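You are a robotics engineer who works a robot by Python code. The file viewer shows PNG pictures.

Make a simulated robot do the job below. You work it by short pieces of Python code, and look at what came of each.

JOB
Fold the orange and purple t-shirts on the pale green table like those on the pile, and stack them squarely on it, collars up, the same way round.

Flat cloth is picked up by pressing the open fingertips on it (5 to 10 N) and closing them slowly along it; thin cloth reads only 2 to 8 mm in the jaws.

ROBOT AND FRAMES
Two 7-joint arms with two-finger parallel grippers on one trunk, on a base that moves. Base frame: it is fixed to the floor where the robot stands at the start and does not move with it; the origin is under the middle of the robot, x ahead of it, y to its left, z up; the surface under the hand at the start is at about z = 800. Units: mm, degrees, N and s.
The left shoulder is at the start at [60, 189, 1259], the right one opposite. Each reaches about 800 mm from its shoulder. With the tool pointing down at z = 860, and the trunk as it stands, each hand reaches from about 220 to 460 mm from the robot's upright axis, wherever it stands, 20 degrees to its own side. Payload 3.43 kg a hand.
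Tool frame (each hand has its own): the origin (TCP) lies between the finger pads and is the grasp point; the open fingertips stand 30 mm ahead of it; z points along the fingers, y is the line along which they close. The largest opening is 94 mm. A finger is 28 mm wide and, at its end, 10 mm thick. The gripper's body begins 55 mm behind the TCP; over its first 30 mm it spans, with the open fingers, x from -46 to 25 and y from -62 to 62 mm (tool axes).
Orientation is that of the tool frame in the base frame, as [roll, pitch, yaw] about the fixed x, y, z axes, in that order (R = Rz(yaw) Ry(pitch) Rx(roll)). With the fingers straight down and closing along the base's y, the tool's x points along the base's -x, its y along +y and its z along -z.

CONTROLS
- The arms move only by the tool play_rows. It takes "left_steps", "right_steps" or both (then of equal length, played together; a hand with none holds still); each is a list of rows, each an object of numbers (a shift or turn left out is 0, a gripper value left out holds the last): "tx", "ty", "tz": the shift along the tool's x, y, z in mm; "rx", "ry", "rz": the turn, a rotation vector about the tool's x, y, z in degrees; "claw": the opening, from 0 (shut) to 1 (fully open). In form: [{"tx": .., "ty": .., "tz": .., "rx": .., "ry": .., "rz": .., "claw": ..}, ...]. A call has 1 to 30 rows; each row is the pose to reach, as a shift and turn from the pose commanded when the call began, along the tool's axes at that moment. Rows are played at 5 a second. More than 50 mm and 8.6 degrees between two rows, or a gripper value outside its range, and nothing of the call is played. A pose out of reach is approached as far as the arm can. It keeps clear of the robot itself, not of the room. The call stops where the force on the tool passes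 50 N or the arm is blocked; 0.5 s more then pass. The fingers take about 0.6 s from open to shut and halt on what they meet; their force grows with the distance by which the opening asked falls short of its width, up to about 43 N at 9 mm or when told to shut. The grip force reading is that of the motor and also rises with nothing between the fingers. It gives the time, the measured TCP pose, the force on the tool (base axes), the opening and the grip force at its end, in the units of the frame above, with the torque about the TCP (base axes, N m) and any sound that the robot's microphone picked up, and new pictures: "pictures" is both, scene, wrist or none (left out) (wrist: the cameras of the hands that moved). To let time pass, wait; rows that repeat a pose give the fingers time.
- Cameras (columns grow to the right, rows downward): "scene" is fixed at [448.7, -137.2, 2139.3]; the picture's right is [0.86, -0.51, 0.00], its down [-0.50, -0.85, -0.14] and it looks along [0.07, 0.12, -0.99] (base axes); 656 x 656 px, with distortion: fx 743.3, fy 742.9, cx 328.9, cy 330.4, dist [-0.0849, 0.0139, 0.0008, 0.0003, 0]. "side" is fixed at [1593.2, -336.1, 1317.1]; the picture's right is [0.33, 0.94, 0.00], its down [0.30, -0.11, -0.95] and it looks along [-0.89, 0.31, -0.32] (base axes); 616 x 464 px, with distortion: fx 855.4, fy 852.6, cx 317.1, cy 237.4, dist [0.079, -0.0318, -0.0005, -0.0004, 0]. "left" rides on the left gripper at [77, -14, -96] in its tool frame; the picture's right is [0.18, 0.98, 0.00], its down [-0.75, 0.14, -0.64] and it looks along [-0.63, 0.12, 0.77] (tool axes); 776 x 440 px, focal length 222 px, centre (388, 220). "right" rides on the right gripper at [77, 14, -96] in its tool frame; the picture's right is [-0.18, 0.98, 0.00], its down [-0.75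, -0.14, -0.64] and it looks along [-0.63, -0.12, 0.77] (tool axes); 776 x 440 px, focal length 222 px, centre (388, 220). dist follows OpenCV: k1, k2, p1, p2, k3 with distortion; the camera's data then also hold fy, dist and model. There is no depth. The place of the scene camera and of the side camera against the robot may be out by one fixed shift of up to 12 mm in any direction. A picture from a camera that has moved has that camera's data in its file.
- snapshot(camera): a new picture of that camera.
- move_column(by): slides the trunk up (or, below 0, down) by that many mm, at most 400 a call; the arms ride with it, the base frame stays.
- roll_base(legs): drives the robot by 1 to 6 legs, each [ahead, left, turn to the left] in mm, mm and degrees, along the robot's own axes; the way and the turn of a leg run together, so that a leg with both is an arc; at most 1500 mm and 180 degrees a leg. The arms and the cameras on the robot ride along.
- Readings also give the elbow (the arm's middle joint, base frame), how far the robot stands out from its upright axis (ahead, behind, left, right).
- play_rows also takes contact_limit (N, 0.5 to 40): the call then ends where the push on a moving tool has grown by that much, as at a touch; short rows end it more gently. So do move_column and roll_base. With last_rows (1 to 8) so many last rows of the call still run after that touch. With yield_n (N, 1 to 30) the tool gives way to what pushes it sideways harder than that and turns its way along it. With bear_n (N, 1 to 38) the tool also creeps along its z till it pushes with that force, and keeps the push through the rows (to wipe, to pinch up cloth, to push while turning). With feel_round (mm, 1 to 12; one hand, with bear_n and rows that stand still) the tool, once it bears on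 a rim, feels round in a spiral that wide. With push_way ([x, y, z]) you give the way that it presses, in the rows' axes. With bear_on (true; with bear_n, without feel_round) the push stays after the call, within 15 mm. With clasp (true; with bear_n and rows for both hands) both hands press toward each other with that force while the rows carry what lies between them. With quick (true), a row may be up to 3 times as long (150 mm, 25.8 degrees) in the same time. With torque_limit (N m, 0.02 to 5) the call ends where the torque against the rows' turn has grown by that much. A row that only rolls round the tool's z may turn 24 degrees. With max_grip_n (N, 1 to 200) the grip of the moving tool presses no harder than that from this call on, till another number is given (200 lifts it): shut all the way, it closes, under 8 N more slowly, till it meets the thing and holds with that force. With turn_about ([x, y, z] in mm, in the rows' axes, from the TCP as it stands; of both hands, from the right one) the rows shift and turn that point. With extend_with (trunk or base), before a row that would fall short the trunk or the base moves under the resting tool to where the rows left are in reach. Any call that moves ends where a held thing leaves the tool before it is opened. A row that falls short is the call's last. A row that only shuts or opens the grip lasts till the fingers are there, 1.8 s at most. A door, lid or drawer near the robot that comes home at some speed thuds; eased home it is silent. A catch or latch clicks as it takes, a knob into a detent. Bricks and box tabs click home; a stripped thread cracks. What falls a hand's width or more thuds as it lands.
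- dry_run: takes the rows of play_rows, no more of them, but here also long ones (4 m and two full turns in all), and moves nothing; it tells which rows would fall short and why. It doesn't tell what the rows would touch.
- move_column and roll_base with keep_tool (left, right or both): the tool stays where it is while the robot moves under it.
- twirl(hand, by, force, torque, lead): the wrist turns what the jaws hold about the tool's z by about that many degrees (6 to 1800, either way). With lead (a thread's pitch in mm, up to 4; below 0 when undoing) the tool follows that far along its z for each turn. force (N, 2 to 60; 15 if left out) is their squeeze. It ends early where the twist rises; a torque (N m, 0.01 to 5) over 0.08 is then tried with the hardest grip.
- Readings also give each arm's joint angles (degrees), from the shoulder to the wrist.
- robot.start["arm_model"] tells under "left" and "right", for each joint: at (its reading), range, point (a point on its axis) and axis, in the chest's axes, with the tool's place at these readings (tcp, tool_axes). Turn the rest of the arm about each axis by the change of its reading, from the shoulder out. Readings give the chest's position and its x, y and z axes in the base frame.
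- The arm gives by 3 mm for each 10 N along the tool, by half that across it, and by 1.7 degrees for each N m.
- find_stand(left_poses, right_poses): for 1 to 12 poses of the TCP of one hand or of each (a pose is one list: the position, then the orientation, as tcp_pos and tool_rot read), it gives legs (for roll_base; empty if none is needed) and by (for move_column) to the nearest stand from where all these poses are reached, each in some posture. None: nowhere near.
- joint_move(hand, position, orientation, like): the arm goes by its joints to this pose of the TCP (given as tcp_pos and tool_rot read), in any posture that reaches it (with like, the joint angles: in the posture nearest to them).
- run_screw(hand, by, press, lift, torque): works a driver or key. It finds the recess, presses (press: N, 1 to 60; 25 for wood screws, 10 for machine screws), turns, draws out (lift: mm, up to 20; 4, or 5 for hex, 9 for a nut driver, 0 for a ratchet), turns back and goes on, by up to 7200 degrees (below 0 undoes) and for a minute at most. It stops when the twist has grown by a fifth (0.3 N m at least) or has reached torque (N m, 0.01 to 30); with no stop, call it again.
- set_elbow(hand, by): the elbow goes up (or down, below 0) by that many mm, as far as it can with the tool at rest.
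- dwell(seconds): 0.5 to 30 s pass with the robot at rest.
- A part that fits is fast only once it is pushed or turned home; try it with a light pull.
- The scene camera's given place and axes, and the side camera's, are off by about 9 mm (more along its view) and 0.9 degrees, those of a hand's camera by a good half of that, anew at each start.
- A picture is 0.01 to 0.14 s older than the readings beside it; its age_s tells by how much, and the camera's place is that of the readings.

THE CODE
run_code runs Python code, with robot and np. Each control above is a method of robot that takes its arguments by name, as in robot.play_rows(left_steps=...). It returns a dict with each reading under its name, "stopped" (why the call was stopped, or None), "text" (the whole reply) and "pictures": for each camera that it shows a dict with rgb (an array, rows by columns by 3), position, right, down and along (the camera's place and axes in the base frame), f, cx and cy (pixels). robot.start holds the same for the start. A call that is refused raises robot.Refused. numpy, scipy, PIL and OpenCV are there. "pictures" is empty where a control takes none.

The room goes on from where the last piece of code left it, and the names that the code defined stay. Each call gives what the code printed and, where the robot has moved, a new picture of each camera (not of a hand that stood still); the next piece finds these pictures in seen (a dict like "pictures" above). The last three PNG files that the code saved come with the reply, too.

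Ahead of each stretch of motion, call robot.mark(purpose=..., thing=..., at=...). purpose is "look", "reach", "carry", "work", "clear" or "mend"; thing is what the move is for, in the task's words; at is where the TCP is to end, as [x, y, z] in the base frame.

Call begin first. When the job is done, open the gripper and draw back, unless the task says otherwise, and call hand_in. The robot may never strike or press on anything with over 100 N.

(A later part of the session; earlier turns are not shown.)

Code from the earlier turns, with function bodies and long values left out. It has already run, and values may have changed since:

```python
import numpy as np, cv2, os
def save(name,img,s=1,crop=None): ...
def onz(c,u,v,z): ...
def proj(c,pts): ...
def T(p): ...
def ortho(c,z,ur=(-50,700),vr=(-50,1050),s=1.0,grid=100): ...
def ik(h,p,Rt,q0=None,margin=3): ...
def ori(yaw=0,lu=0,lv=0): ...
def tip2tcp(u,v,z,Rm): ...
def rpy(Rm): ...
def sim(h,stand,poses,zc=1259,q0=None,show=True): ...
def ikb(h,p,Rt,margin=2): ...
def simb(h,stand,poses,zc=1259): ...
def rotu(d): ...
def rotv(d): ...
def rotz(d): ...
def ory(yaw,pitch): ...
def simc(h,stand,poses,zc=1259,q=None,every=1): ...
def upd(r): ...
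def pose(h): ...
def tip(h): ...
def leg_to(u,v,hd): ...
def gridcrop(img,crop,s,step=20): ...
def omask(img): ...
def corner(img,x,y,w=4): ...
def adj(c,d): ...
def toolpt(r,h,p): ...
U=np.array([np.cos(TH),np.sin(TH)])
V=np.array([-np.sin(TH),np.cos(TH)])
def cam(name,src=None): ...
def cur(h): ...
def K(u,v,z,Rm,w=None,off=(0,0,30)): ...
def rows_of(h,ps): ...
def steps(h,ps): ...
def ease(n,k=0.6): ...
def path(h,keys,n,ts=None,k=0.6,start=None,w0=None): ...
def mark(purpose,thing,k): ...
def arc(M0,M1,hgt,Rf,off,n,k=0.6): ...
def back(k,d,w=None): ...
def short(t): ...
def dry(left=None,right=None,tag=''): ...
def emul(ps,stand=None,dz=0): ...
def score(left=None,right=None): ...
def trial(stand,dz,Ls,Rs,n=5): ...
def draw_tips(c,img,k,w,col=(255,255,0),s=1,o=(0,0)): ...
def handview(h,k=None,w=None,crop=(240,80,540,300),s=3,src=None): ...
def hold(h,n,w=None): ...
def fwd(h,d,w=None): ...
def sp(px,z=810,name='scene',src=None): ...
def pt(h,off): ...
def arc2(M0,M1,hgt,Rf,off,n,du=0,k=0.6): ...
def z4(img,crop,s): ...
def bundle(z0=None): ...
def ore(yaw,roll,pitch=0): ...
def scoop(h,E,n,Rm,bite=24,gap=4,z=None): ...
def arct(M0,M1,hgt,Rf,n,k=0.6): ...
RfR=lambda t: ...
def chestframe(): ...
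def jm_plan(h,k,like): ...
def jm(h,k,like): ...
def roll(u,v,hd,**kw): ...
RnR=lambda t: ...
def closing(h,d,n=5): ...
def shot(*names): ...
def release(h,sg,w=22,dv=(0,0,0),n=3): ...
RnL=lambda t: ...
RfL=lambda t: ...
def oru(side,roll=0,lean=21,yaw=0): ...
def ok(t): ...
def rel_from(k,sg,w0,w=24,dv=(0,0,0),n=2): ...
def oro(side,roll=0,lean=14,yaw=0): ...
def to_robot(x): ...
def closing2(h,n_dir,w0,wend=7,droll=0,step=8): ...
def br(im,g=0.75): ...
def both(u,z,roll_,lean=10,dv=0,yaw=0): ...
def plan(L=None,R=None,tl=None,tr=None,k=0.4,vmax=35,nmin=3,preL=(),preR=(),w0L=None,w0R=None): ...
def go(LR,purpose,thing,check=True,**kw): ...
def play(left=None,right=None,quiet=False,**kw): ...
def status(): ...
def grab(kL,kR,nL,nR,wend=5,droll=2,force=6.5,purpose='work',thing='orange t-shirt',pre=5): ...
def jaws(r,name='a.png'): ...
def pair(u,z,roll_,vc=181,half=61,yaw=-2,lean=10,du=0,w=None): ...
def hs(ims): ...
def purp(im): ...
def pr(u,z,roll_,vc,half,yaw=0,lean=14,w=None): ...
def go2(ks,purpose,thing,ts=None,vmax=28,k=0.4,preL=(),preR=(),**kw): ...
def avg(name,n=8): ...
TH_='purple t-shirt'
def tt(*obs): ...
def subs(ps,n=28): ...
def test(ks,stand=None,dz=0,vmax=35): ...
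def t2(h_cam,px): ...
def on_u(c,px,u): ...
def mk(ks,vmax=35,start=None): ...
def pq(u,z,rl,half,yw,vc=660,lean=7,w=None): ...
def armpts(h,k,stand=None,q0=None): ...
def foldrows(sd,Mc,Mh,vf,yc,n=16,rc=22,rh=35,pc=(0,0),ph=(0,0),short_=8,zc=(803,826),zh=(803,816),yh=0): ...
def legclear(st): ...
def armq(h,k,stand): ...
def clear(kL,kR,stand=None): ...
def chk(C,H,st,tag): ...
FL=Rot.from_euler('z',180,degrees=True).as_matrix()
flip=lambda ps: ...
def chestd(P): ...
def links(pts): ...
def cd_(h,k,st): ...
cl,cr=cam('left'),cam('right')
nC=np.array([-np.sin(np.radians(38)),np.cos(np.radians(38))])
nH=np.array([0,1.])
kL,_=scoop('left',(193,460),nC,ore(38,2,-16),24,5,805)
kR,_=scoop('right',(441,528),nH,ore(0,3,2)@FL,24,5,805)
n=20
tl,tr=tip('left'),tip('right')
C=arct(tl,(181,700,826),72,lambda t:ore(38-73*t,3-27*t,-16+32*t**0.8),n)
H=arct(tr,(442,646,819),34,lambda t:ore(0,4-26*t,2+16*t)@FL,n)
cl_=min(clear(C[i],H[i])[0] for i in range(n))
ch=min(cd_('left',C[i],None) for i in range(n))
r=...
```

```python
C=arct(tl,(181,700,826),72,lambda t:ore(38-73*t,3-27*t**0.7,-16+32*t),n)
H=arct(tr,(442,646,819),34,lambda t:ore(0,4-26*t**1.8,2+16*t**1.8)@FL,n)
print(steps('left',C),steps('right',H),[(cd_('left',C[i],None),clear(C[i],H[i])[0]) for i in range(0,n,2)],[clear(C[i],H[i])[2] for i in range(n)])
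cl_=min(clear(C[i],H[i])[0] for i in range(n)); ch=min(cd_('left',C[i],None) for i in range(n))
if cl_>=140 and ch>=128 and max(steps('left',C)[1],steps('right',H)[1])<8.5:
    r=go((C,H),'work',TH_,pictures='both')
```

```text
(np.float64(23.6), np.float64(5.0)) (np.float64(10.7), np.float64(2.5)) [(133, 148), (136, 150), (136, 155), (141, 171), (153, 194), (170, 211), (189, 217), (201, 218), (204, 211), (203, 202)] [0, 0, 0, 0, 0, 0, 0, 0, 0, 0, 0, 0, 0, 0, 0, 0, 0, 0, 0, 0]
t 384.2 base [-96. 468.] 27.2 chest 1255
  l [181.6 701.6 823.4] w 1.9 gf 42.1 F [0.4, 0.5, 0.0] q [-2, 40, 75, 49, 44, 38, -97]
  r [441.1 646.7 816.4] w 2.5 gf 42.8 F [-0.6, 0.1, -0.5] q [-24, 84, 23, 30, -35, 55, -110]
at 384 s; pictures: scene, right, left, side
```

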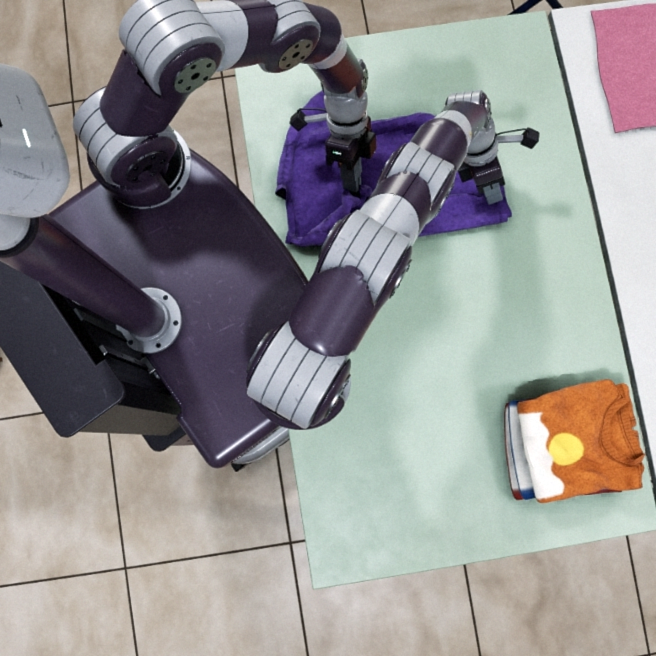

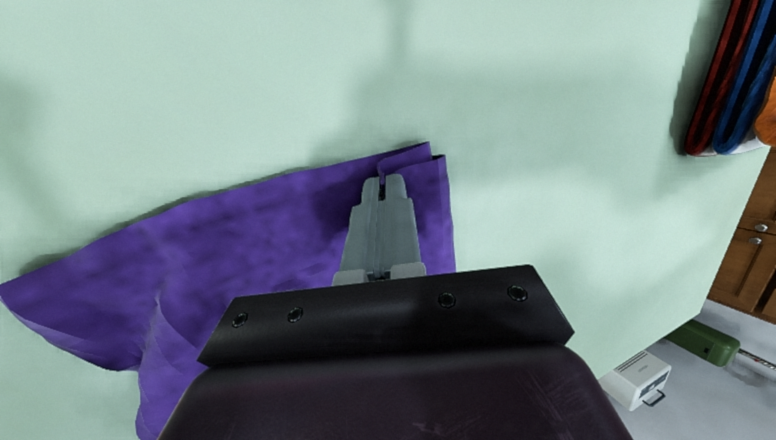

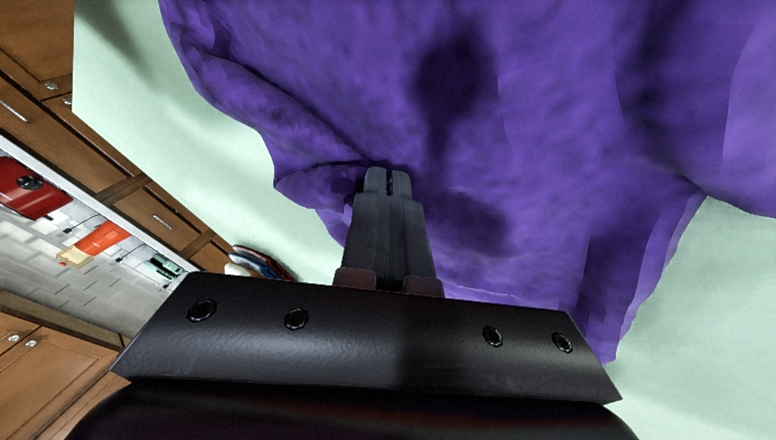

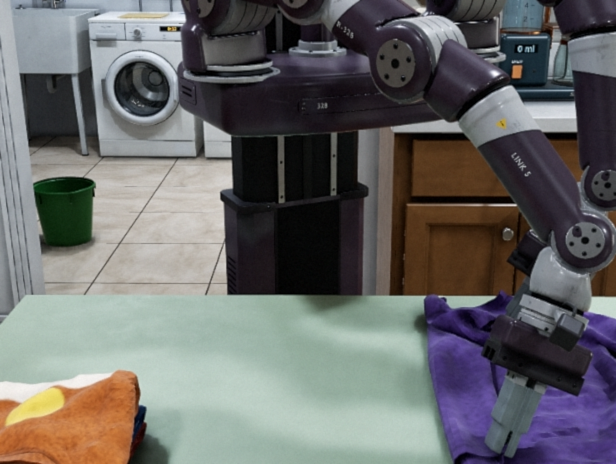

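```python
A={n:avg(n,4) for n in('left','right','scene','side')}
cs,cd,cl,cr=[cam(n,A) for n in('scene','side','left','right')]
save('a.png',purp(ortho(cs,811,(0,500),(540,940),2.2,20)))
save('b.png',np.hstack([purp(ortho(cd,813,(0,460),(560,800),2.2,20)),purp(ortho(cr,812,(300,500),(560,760),5.06,20))[:1012]]))
```

```text
at 384 s; pictures: a.png, b.png
```

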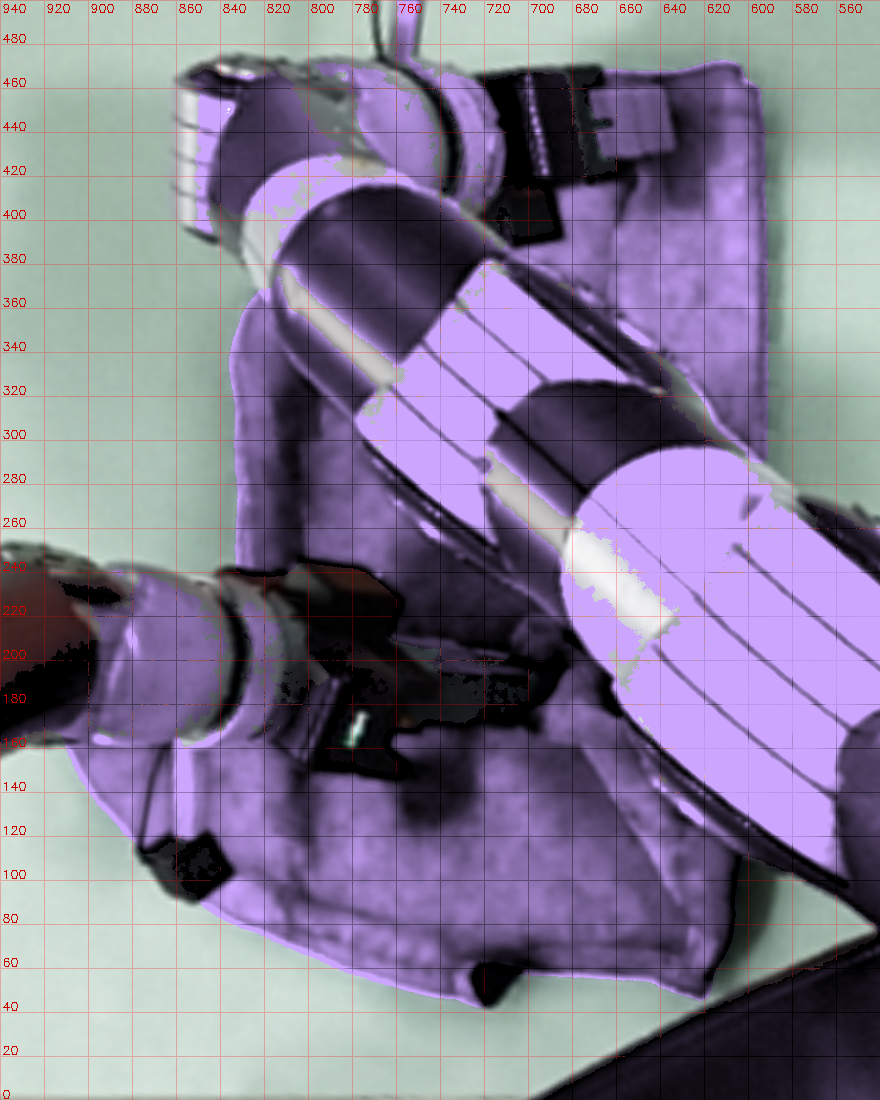

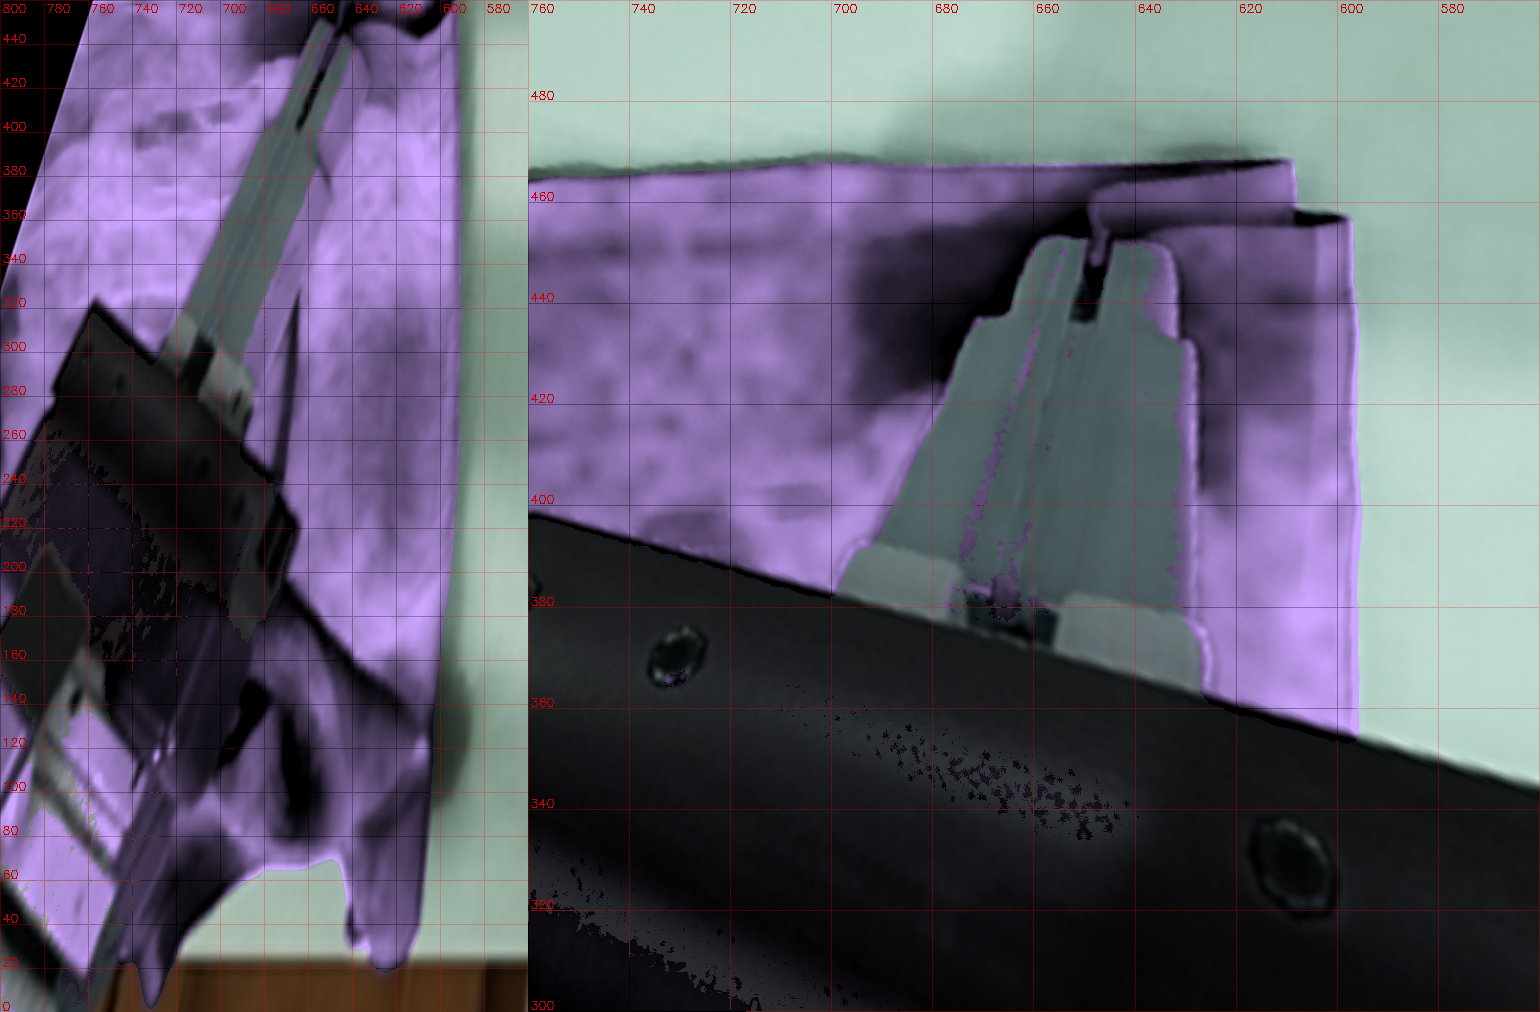

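```python
pL,RL=cur('left')
e1=(pL+np.r_[-6*U-8*V,0],RL,0); e2=(pL+np.r_[-12*U-16*V,0],RL,0)
preL=[e1,e2]+rel_from(e2,1,2,24,(2,2,1))
preR=hold('right',2,0)+rel_from(cur('right'),-1,2.5,24,(0,2,2))
tL=T(preL[-1][0]+30*RL[:,2]); tR=T(preR[-1][0]+30*preR[-1][1][:,2])
L=[K(tL[0]+10,tL[1]+18,tL[2]+24,ore(-35,-22,14),26),K(195,740,885,ore(-38,-8,4),29)]
R=[K(tR[0],tR[1]+16,tR[2]+24,ore(0,-16,18)@FL,26),K(438,690,880,ore(0,-5,14)@FL,29)]
LR=plan(L,R,preL=preL,preR=preR,vmax=22,k=0.5)
print([clear(a,b)[:3] for a,b in zip(*LR)])
r=go(LR,'clear',TH_,pictures='both')
```

```text
[(201, 0, 0), (203, 0, 0), (205, 0, 0), (207, 0, 0), (203, 0, 0), (198, 0, 0), (194, 0, 0), (189, 0, 0), (185, 0, 0), (182, 0, 0)]
t 387.0 base [-96. 468.] 27.2 chest 1260
  l [195.  741.5 883.1] w 29.7 gf 0.1 F [-0.1, 0.3, -0.2] q [-9, 25, 69, 66, 18, 25, -73]
  r [436.7 690.4 877.6] w 30.0 gf 0.0 F [-0.5, -0.3, -0.4] q [-21, 66, 23, 51, -24, 36, -114]
at 387 s; pictures: scene, right, left, side
```

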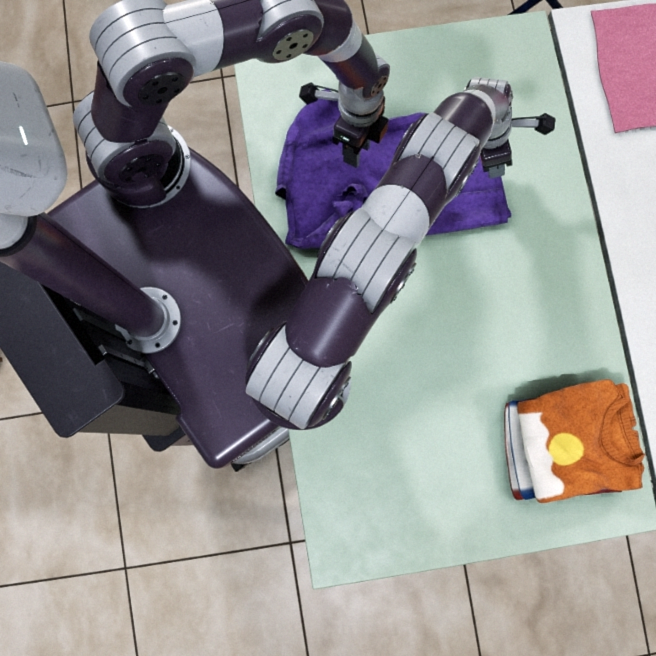

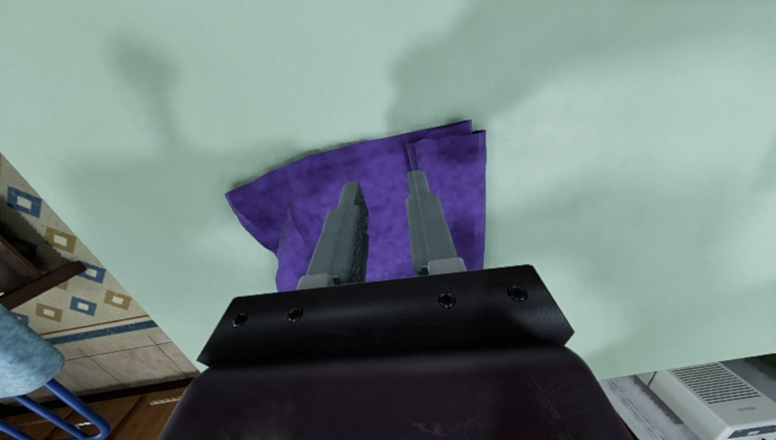

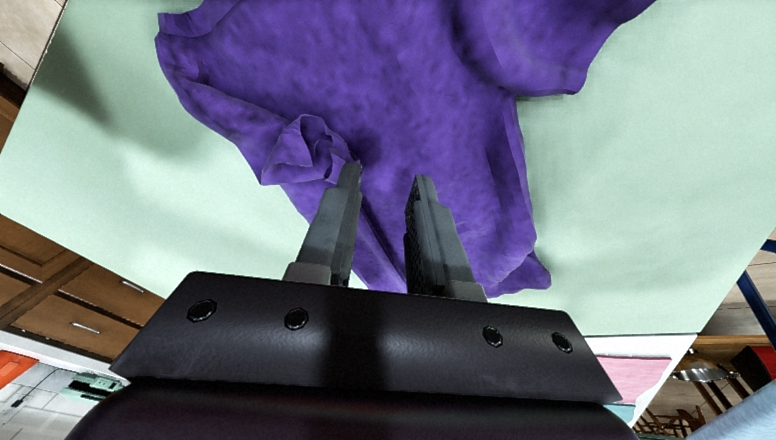

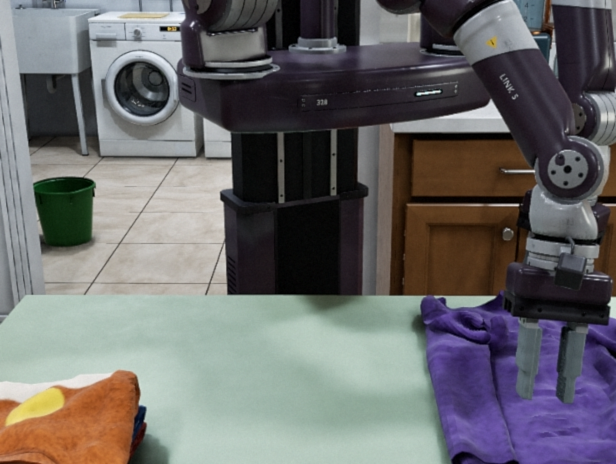

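```python
A={n:avg(n,4) for n in('left','right','scene','side')}
cs,cd,cl,cr=[cam(n,A) for n in('scene','side','left','right')]
save('a.png',np.hstack([purp(ortho(cs,811,(0,280),(560,940),2.2,20)),purp(ortho(cl,811,(0,280),(560,940),2.2,20))]))
save('b.png',gridcrop(purp(A['side']['rgb']),(410,280,560,400),7,20))
save('c.png',gridcrop(purp(A['left']['rgb']),(140,0,400,240),4.5,20))
```

```text
at 387 s; pictures: a.png, b.png, c.png
```

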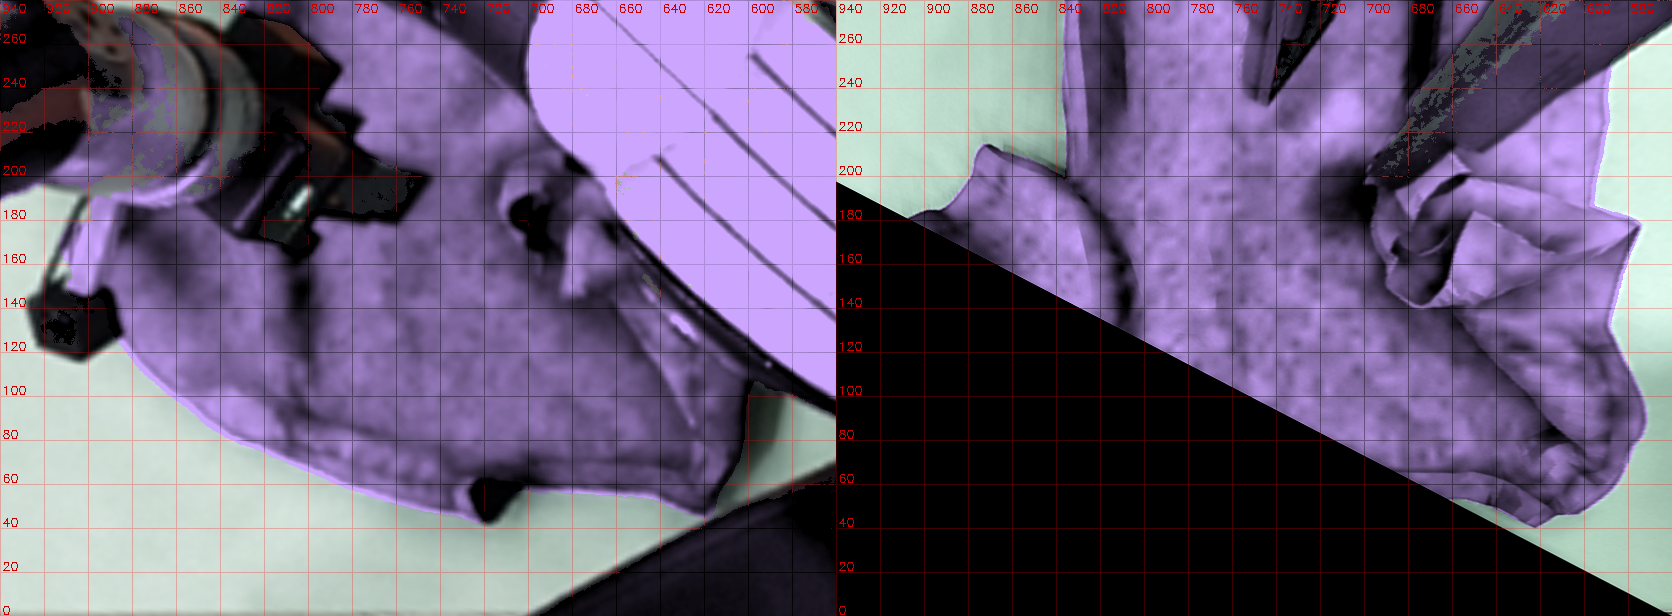

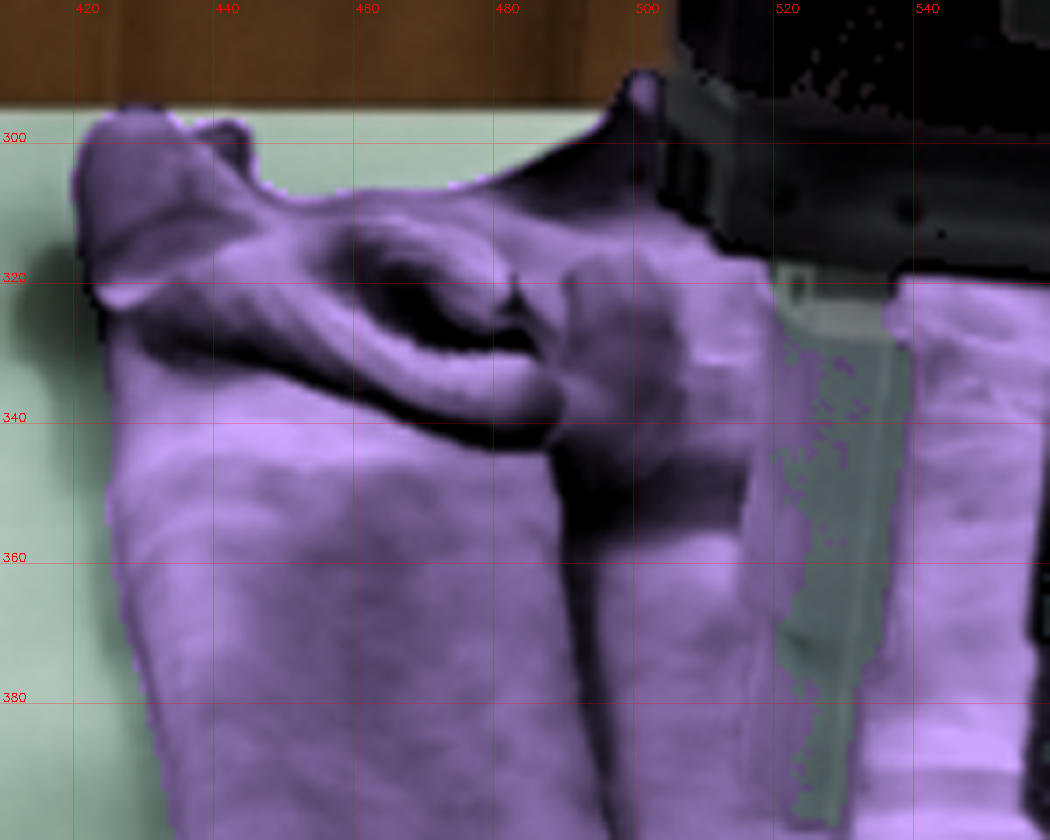

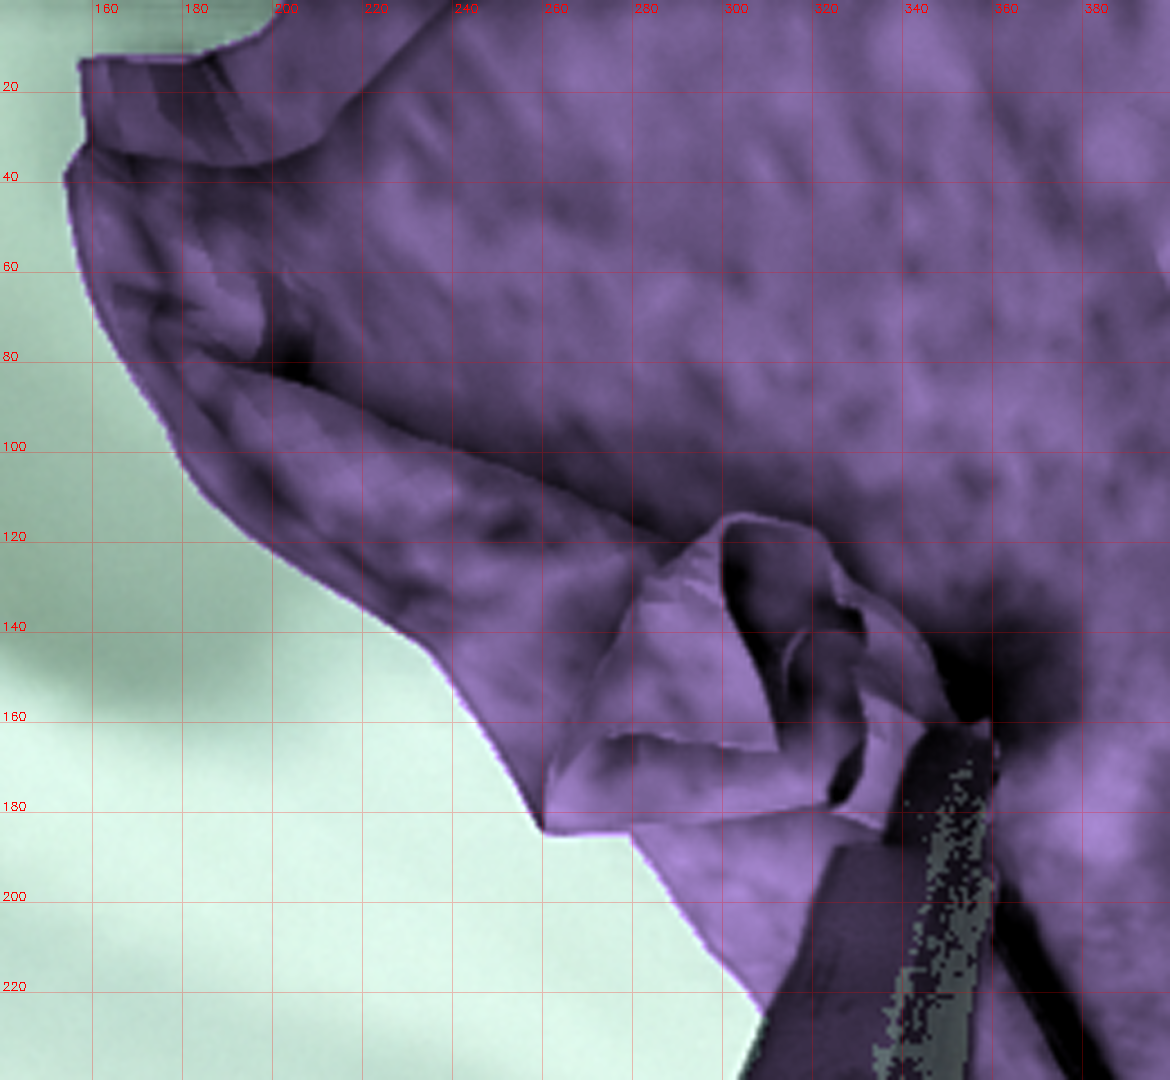

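```python
def epi(c,px,zs): return [(z,T(onz(c,*px,z))[:2].round(0),proj(cd,onz(c,*px,z)).round(0)[0],proj(cs,onz(c,*px,z)).round(0)[0]) for z in zs]
for nm,px in[('point',(260,184)),('lip',(312,166)),('ring top',(302,114)),('shoulder',(185,108)),('kink',(235,145))]:
    print(nm); [print('  ',x) for x in epi(cl,px,(815,825,835,845,855))]
save('a.png',gridcrop(purp(A['scene']['rgb']),(275,170,385,260),9,10))
save('b.png',gridcrop(purp(A['side']['rgb']),(415,285,520,360),11,10))
```

```text
point
   (815, array([176., 580.]), array([412., 338.]), array([358., 252.]))
   (825, array([174., 591.]), array([421., 331.]), array([356., 245.]))
   (835, array([172., 603.]), array([430., 323.]), array([354., 238.]))
   (845, array([170., 614.]), array([439., 316.]), array([352., 230.]))
   (855, array([167., 626.]), array([447., 308.]), array([350., 223.]))
lip
   (815, array([183., 653.]), array([468., 340.]), array([355., 214.]))
   (825, array([180., 661.]), array([474., 333.]), array([353., 208.]))
   (835, array([177., 668.]), array([480., 325.]), array([351., 203.]))
   (845, array([175., 676.]), array([486., 317.]), array([349., 197.]))
   (855, array([172., 684.]), array([492., 310.]), array([347., 192.]))
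ring top
   (815, array([140., 678.]), array([481., 327.]), array([330., 204.]))
   (825, array([140., 684.]), array([486., 320.]), array([329., 199.]))
   (835, array([139., 691.]), array([491., 313.]), array([328., 194.]))
   (845, array([139., 697.]), array([497., 307.]), array([328., 189.]))
   (855, array([139., 703.]), array([502., 300.]), array([327., 184.]))
shoulder
   (815, array([ 89., 578.]), array([405., 311.]), array([311., 260.]))
   (825, array([ 91., 590.]), array([414., 306.]), array([311., 253.]))
   (835, array([ 93., 601.]), array([422., 300.]), array([311., 245.]))
   (845, array([ 96., 613.]), array([431., 294.]), array([311., 237.]))
   (855, array([ 98., 625.]), array([440., 288.]), array([312., 229.]))
kink
   (815, array([133., 593.]), array([419., 324.]), array([334., 249.]))
   (825, array([133., 604.]), array([427., 318.]), array([333., 242.]))
   (835, array([133., 615.]), array([435., 311.]), array([332., 235.]))
   (845, array([133., 625.]), array([443., 305.]), array([331., 227.]))
   (855, array([133., 636.]), array([452., 298.]), array([330., 220.]))
at 387 s; pictures: a.png, b.png
```

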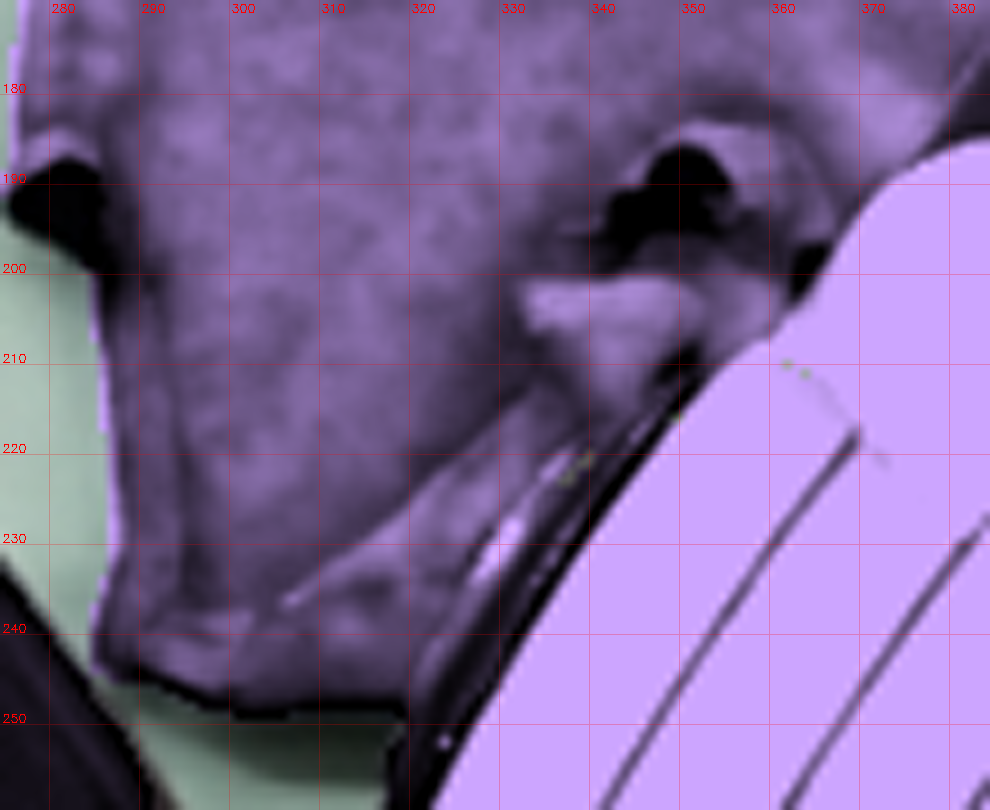

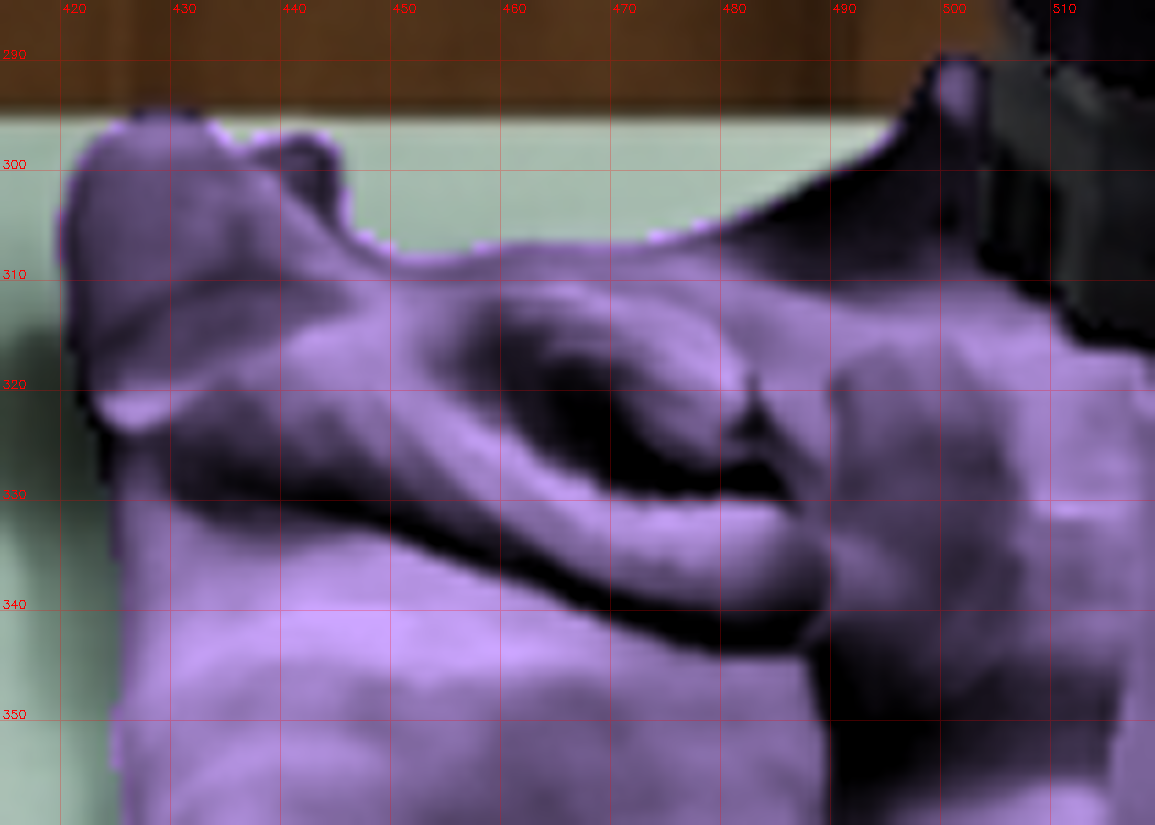

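```python
kL=K(168,670,820,ore(-22,-2,4),30)
LR=plan([K(172,676,868,ore(-26,-3,4),30),back(kL,25),kL],None,vmax=20,k=0.6)
pr_=(*pose('right'),0)
print([(cd_('left',k,None),clear(k,pr_)[0]) for k in LR[0]])
if min(clear(k,pr_)[0] for k in LR[0])>140 and min(cd_('left',k,None) for k in LR[0])>128:
    r=go(LR,'mend',TH_,pictures='both'); jaws(r)
```

```text
[(233, 179), (219, 177), (201, 177), (185, 176), (172, 177), (163, 179), (161, 180), (160, 180)]
t 389.1 base [-96. 468.] 27.2 chest 1260
  l [168.6 671.7 817.8] w 29.7 gf 0.0 F [-0.1, -0.1, 0.1] q [-24, 27, 82, 62, 33, 6, -58]
  r [437.1 690.4 877.6] w 30.0 gf 0.0 F [-0.3, -0.3, -0.4] q [-21, 66, 23, 51, -24, 36, -114]
at 389 s; pictures: scene, left, side, a.png
```

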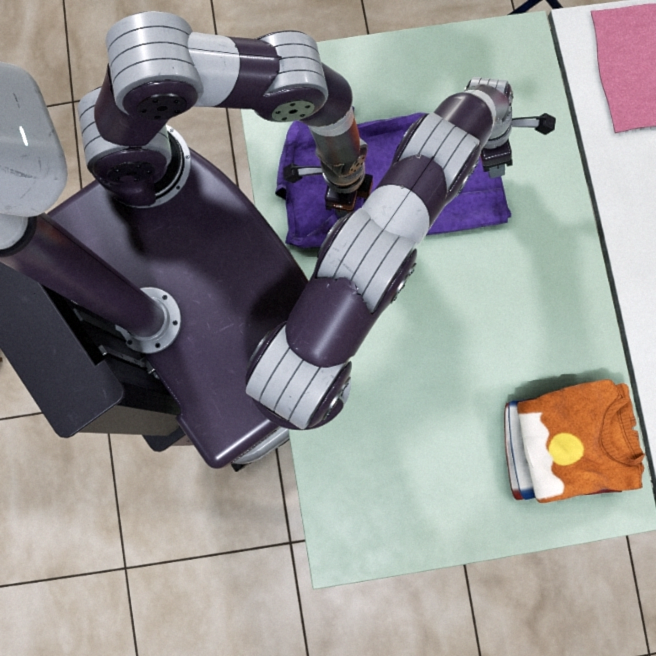

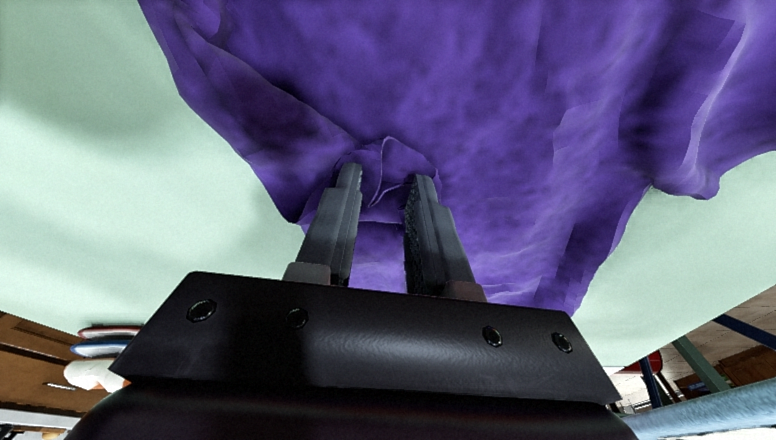

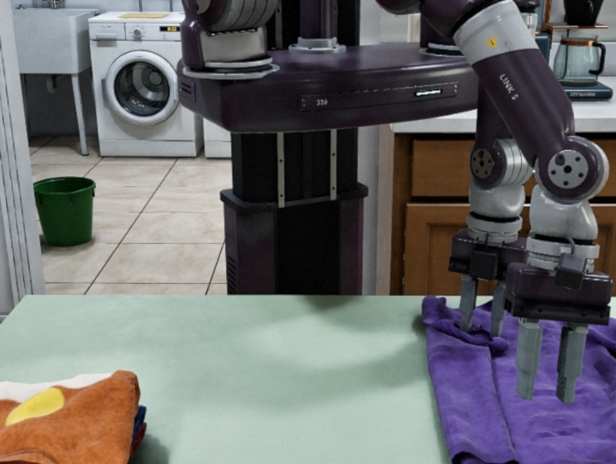

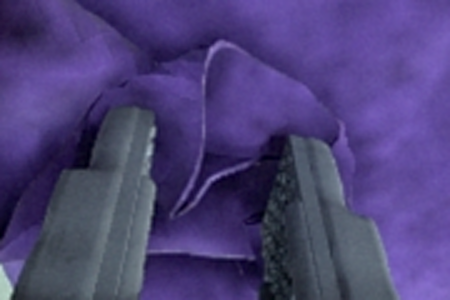

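```python
pL,RL=cur('left'); preL=[(pL,RL,w) for w in(22,15,0,0)]
LR=plan([K(168,682,829,ore(-24,-6,5),0),K(167,708,832,ore(-28,-14,8),0),K(167,724,824,ore(-30,-20,10),0)],None,preL=preL,vmax=12,k=0.5)
print(min(clear(k,pr_)[0] for k in LR[0]))
r=go(LR,'mend',TH_,pictures='both'); jaws(r)
```

```text
180
t 392.5 base [-96. 468.] 27.2 chest 1256
  l [167.3 726.6 821.5] w 1.9 gf 42.9 F [0.4, 0.1, -0.3] q [-1, 35, 80, 48, 37, 34, -88]
  r [437.  691.  877.6] w 30.0 gf 0.0 F [-0.3, -0.3, -0.4] q [-21, 66, 22, 52, -24, 36, -114]
at 393 s; pictures: scene, left, side, a.png
```

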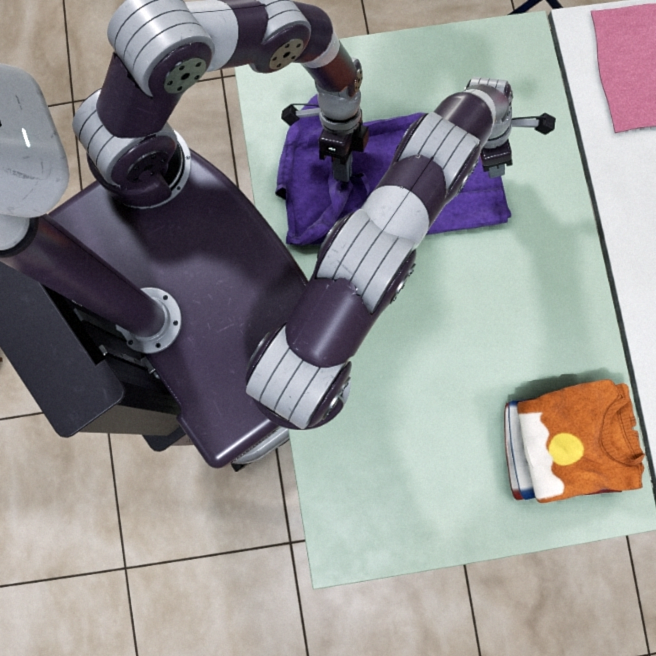

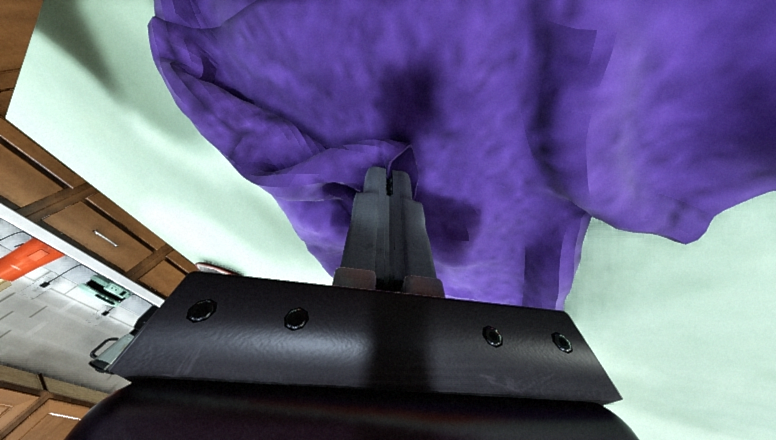

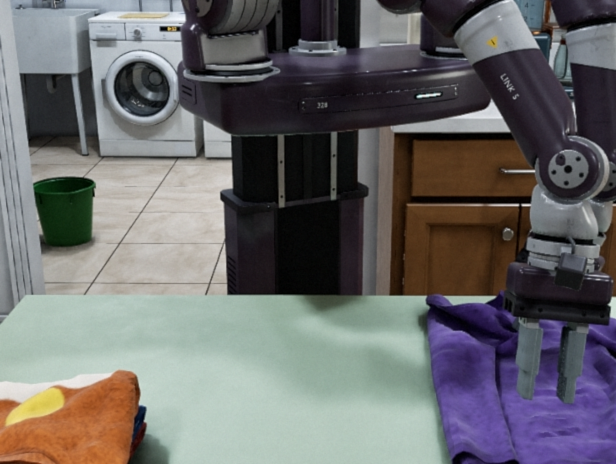

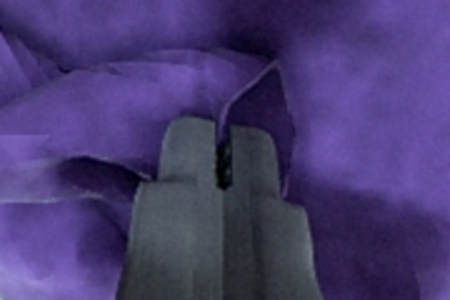

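```python
def leftfold(tl,tr,M1c,M1h,n=20,rc=22,rh=26,pc=(-6,6),ph=(10,4),yc=(-42,30),yh=-8,hc=70,hh=36):
    C=arct(tl,M1c,hc,lambda t:ore(yc[0]+(yc[1]-yc[0])*t,-3+(3+rc)*t**1.4,pc[0]+(pc[1]-pc[0])*t),n)
    H=arct(tr,M1h,hh,lambda t:ore(yh*t,-3+(3+rh)*t**0.9,ph[0]+(ph[1]-ph[0])*t)@FL,n)
    return C,H
for st in[(-60,520,35),(-65,540,35),(-70,540,40),(-60,520,42),(-70,560,33),(-80,560,38)]:
    C,H=leftfold((178,874,803),(436,819,804),(178,660,830),(436,717,819))
    print(st,legclear(np.array(st)),[(cd_('left',C[i],st),clear(C[i],H[i],st)[0]) for i in(0,6,10,14,19)],clear(C[0],H[0],st),armq('right',H[-1],st)[1].round(0),score(emul([back(C[0],70)]+C,st),emul([back(H[0],70)]+H,st)))
```

```text
(-60, 520, 35) 106 [(224, 187), (214, 207), (145, 200), (97, 157), (88, 119)] (187, 0, 0, 357, 516) [  -0.   45.   93.    4.   40.   23. -170.] r 1x r21 joint 3, 4, 7 at its end 4.0mm
(-65, 540, 35) 99 [(221, 187), (206, 207), (137, 196), (92, 147), (81, 115)] (187, 0, 0, 354, 503) [   2.   45.   93.    5.   38.   24. -170.] r 4x r18 joint 3, 7 at its end 4.0mm
(-70, 540, 40) 126 [(218, 188), (211, 208), (140, 196), (89, 148), (74, 124)] (188, 0, 0, 376, 489) [   8.   42.   93.    9.   37.   23. -170.] r 5x r17 joint 3, 7 at its end 5.0mm
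(-60, 520, 42) 140 [(220, 189), (217, 209), (144, 203), (90, 157), (74, 132)] (189, 0, 0, 382, 493) [   7.   41.   93.   12.   39.   21. -170.] r 5x r17 joint 3, 7 at its end 3.0mm
(-70, 560, 33) 82 [(218, 185), (198, 205), (131, 190), (89, 137), (79, 109)] (185, 0, 0, 344, 497) [   2.   45.   93.    4.   36.   25. -170.] r 4x r18 joint 3, 7 at its end 7.0mm
(-80, 560, 38) 112 [(216, 187), (205, 206), (137, 190), (89, 139), (74, 115)] (187, 0, 0, 372, 487) [   9.   44.   93.    5.   35.   26. -170.] r 5x r17 joint 3, 7 at its end 7.0mm
at 393 s; pictures: scene, side
```

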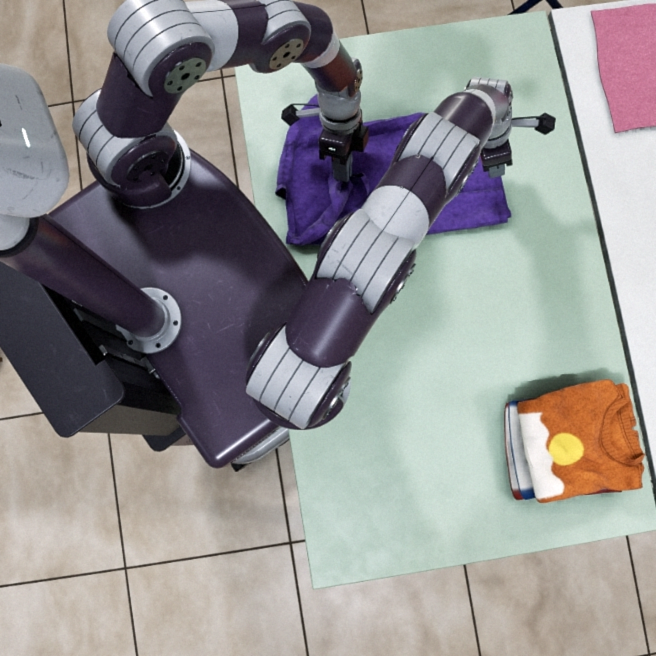

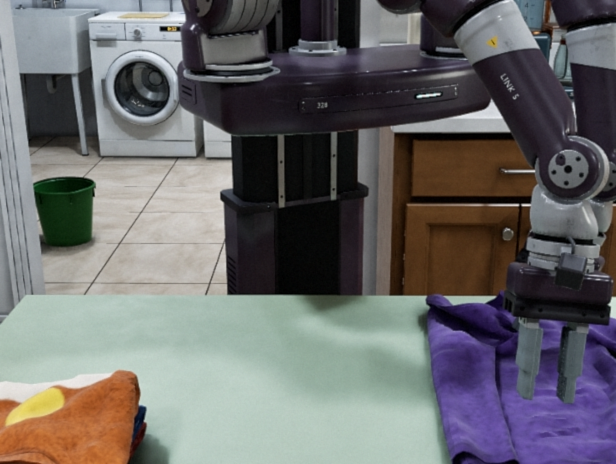

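```python
res=[]
for st in[(-60,510,35),(-70,500,38),(-60,480,42),(-80,520,35),(-70,520,30),(-50,470,45)]:
    h0=K(436,822,804,ore(0,-3,14)@FL); e0=armq('right',h0,st)
    best=[]
    for rh,ph,yh in[(24,-8,-10),(20,-4,-8)]:
        h1=K(436,717,819,ore(yh,rh,ph)@FL); qh=armq('right',h1,st)
        for rc in(8,16,22):
            for pc in(-8,-16,-24):
                c1=K(178,662,830,ore(10,rc,pc)); best.append((min(cd_('left',c1,st)-128,clear(c1,h1,st)[0]-140),rc,pc,rh,cd_('left',c1,st),clear(c1,h1,st)[0],int(qh[1][6]),int(qh[2])))
    best.sort(key=lambda x:-x[0]); print(st,int(e0[3]),int(e0[2]),best[:4])
```

```text
(-60, 510, 35) 521 0 [(13, 8, -16, 24, 162, 153, -169, 2), (12, 8, -8, 24, 140, 161, -169, 2), (12, 8, -8, 20, 140, 158, -169, 0), (9, 8, -16, 20, 162, 149, -169, 0)]
(-70, 500, 38) 525 0 [(19, 8, -8, 24, 147, 163, -169, 1), (19, 8, -8, 20, 147, 162, -169, 0), (15, 8, -16, 24, 166, 155, -169, 1), (13, 8, -16, 20, 166, 153, -169, 0)]
(-60, 480, 42) 523 0 [(21, 8, -16, 24, 165, 161, -169, 0), (20, 8, -16, 20, 165, 160, -169, 0), (19, 8, -8, 24, 147, 171, -169, 0), (19, 8, -8, 20, 147, 169, -169, 0)]
(-80, 520, 35) 524 0 [(15, 8, -8, 24, 147, 155, -169, 3), (14, 8, -8, 20, 147, 154, -169, 0), (8, 8, -16, 24, 166, 148, -169, 3), (6, 8, -16, 20, 166, 146, -169, 0)]
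(-70, 520, 30) 535 0 [(16, 8, -8, 24, 147, 156, -169, 0), (12, 8, -8, 20, 147, 152, -169, 0), (8, 8, -16, 24, 170, 148, -169, 0), (4, 8, -16, 20, 170, 144, -169, 0)]
(-50, 470, 45) 516 0 [(25, 8, -16, 24, 162, 165, -169, 0), (23, 8, -16, 20, 162, 163, -169, 0), (16, 8, -8, 24, 144, 175, -169, 0), (16, 8, -8, 20, 144, 174, -169, 0)]
at 393 s; pictures: none, as the robot has not moved
```

```python
preL=rel_from(cur('left'),1,2,22,(1,2,1))
tL=T(preL[-1][0]+30*preL[-1][1][:,2])
L=[K(tL[0]+8,tL[1]+16,tL[2]+22,ore(-32,-18,9),24),K(205,785,878,ore(-46,-6,0),29)]
r=go(plan(L,None,preL=preL,vmax=24,k=0.5),'clear',TH_)
if r and not r['stopped']:
    kL=back(K(188,882,803,ore(-42,-3,-4),29),55); kR=back(K(436,834,806,ore(0,-3,12)@FL,29),55)
    mark('reach',TH_,kR)
    r=roll(-62,494,40); status()
    if not r['stopped']:
        LR=plan([kL],[kR],vmax=18,k=0.6)
        print([(cd_('left',LR[0][i],None),clear(LR[0][i],LR[1][i])[0]) for i in range(0,len(LR[0]),2)])
        r=go(LR,'reach',TH_,pictures='both')
```

```text
t 395.3 base [-96. 468.] 27.2 chest 1256
  l [204.1 786.6 875.4] w 28.1 gf 0.1 F [-0.1, 0.2, -0.3] q [-6, 27, 72, 55, 5, 32, -71]
  r [437.  690.6 877.6] w 30.0 gf 0.0 F [-0.5, -0.3, -0.3] q [-21, 66, 22, 52, -24, 36, -114]
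t 397.0 base [-63. 496.] 40.0 chest 1256
  l [160.4 872.6 875.2] w 28.1 gf 0.1 F [0.1, -0.3, -0.2] q [-6, 27, 72, 55, 5, 32, -71]
  r [409.5 831.4 876.8] w 30.0 gf 0.0 F [-0.4, -0.4, 0.1] q [-21, 66, 22, 52, -24, 36, -114]
[(257, 175), (250, 160)]
t 398.0 base [-63. 496.] 40.0 chest 1256
  l [192.4 880.4 858.3] w 28.1 gf 0.1 F [-0.1, 0.0, -0.6] q [-11, 36, 67, 48, -5, 33, -67]
  r [424.3 836.1 860.2] w 30.0 gf 0.0 F [-0.5, -0.2, -0.1] q [-19, 75, 16, 44, -17, 43, -108]
at 398 s; pictures: scene, right, left, side
```

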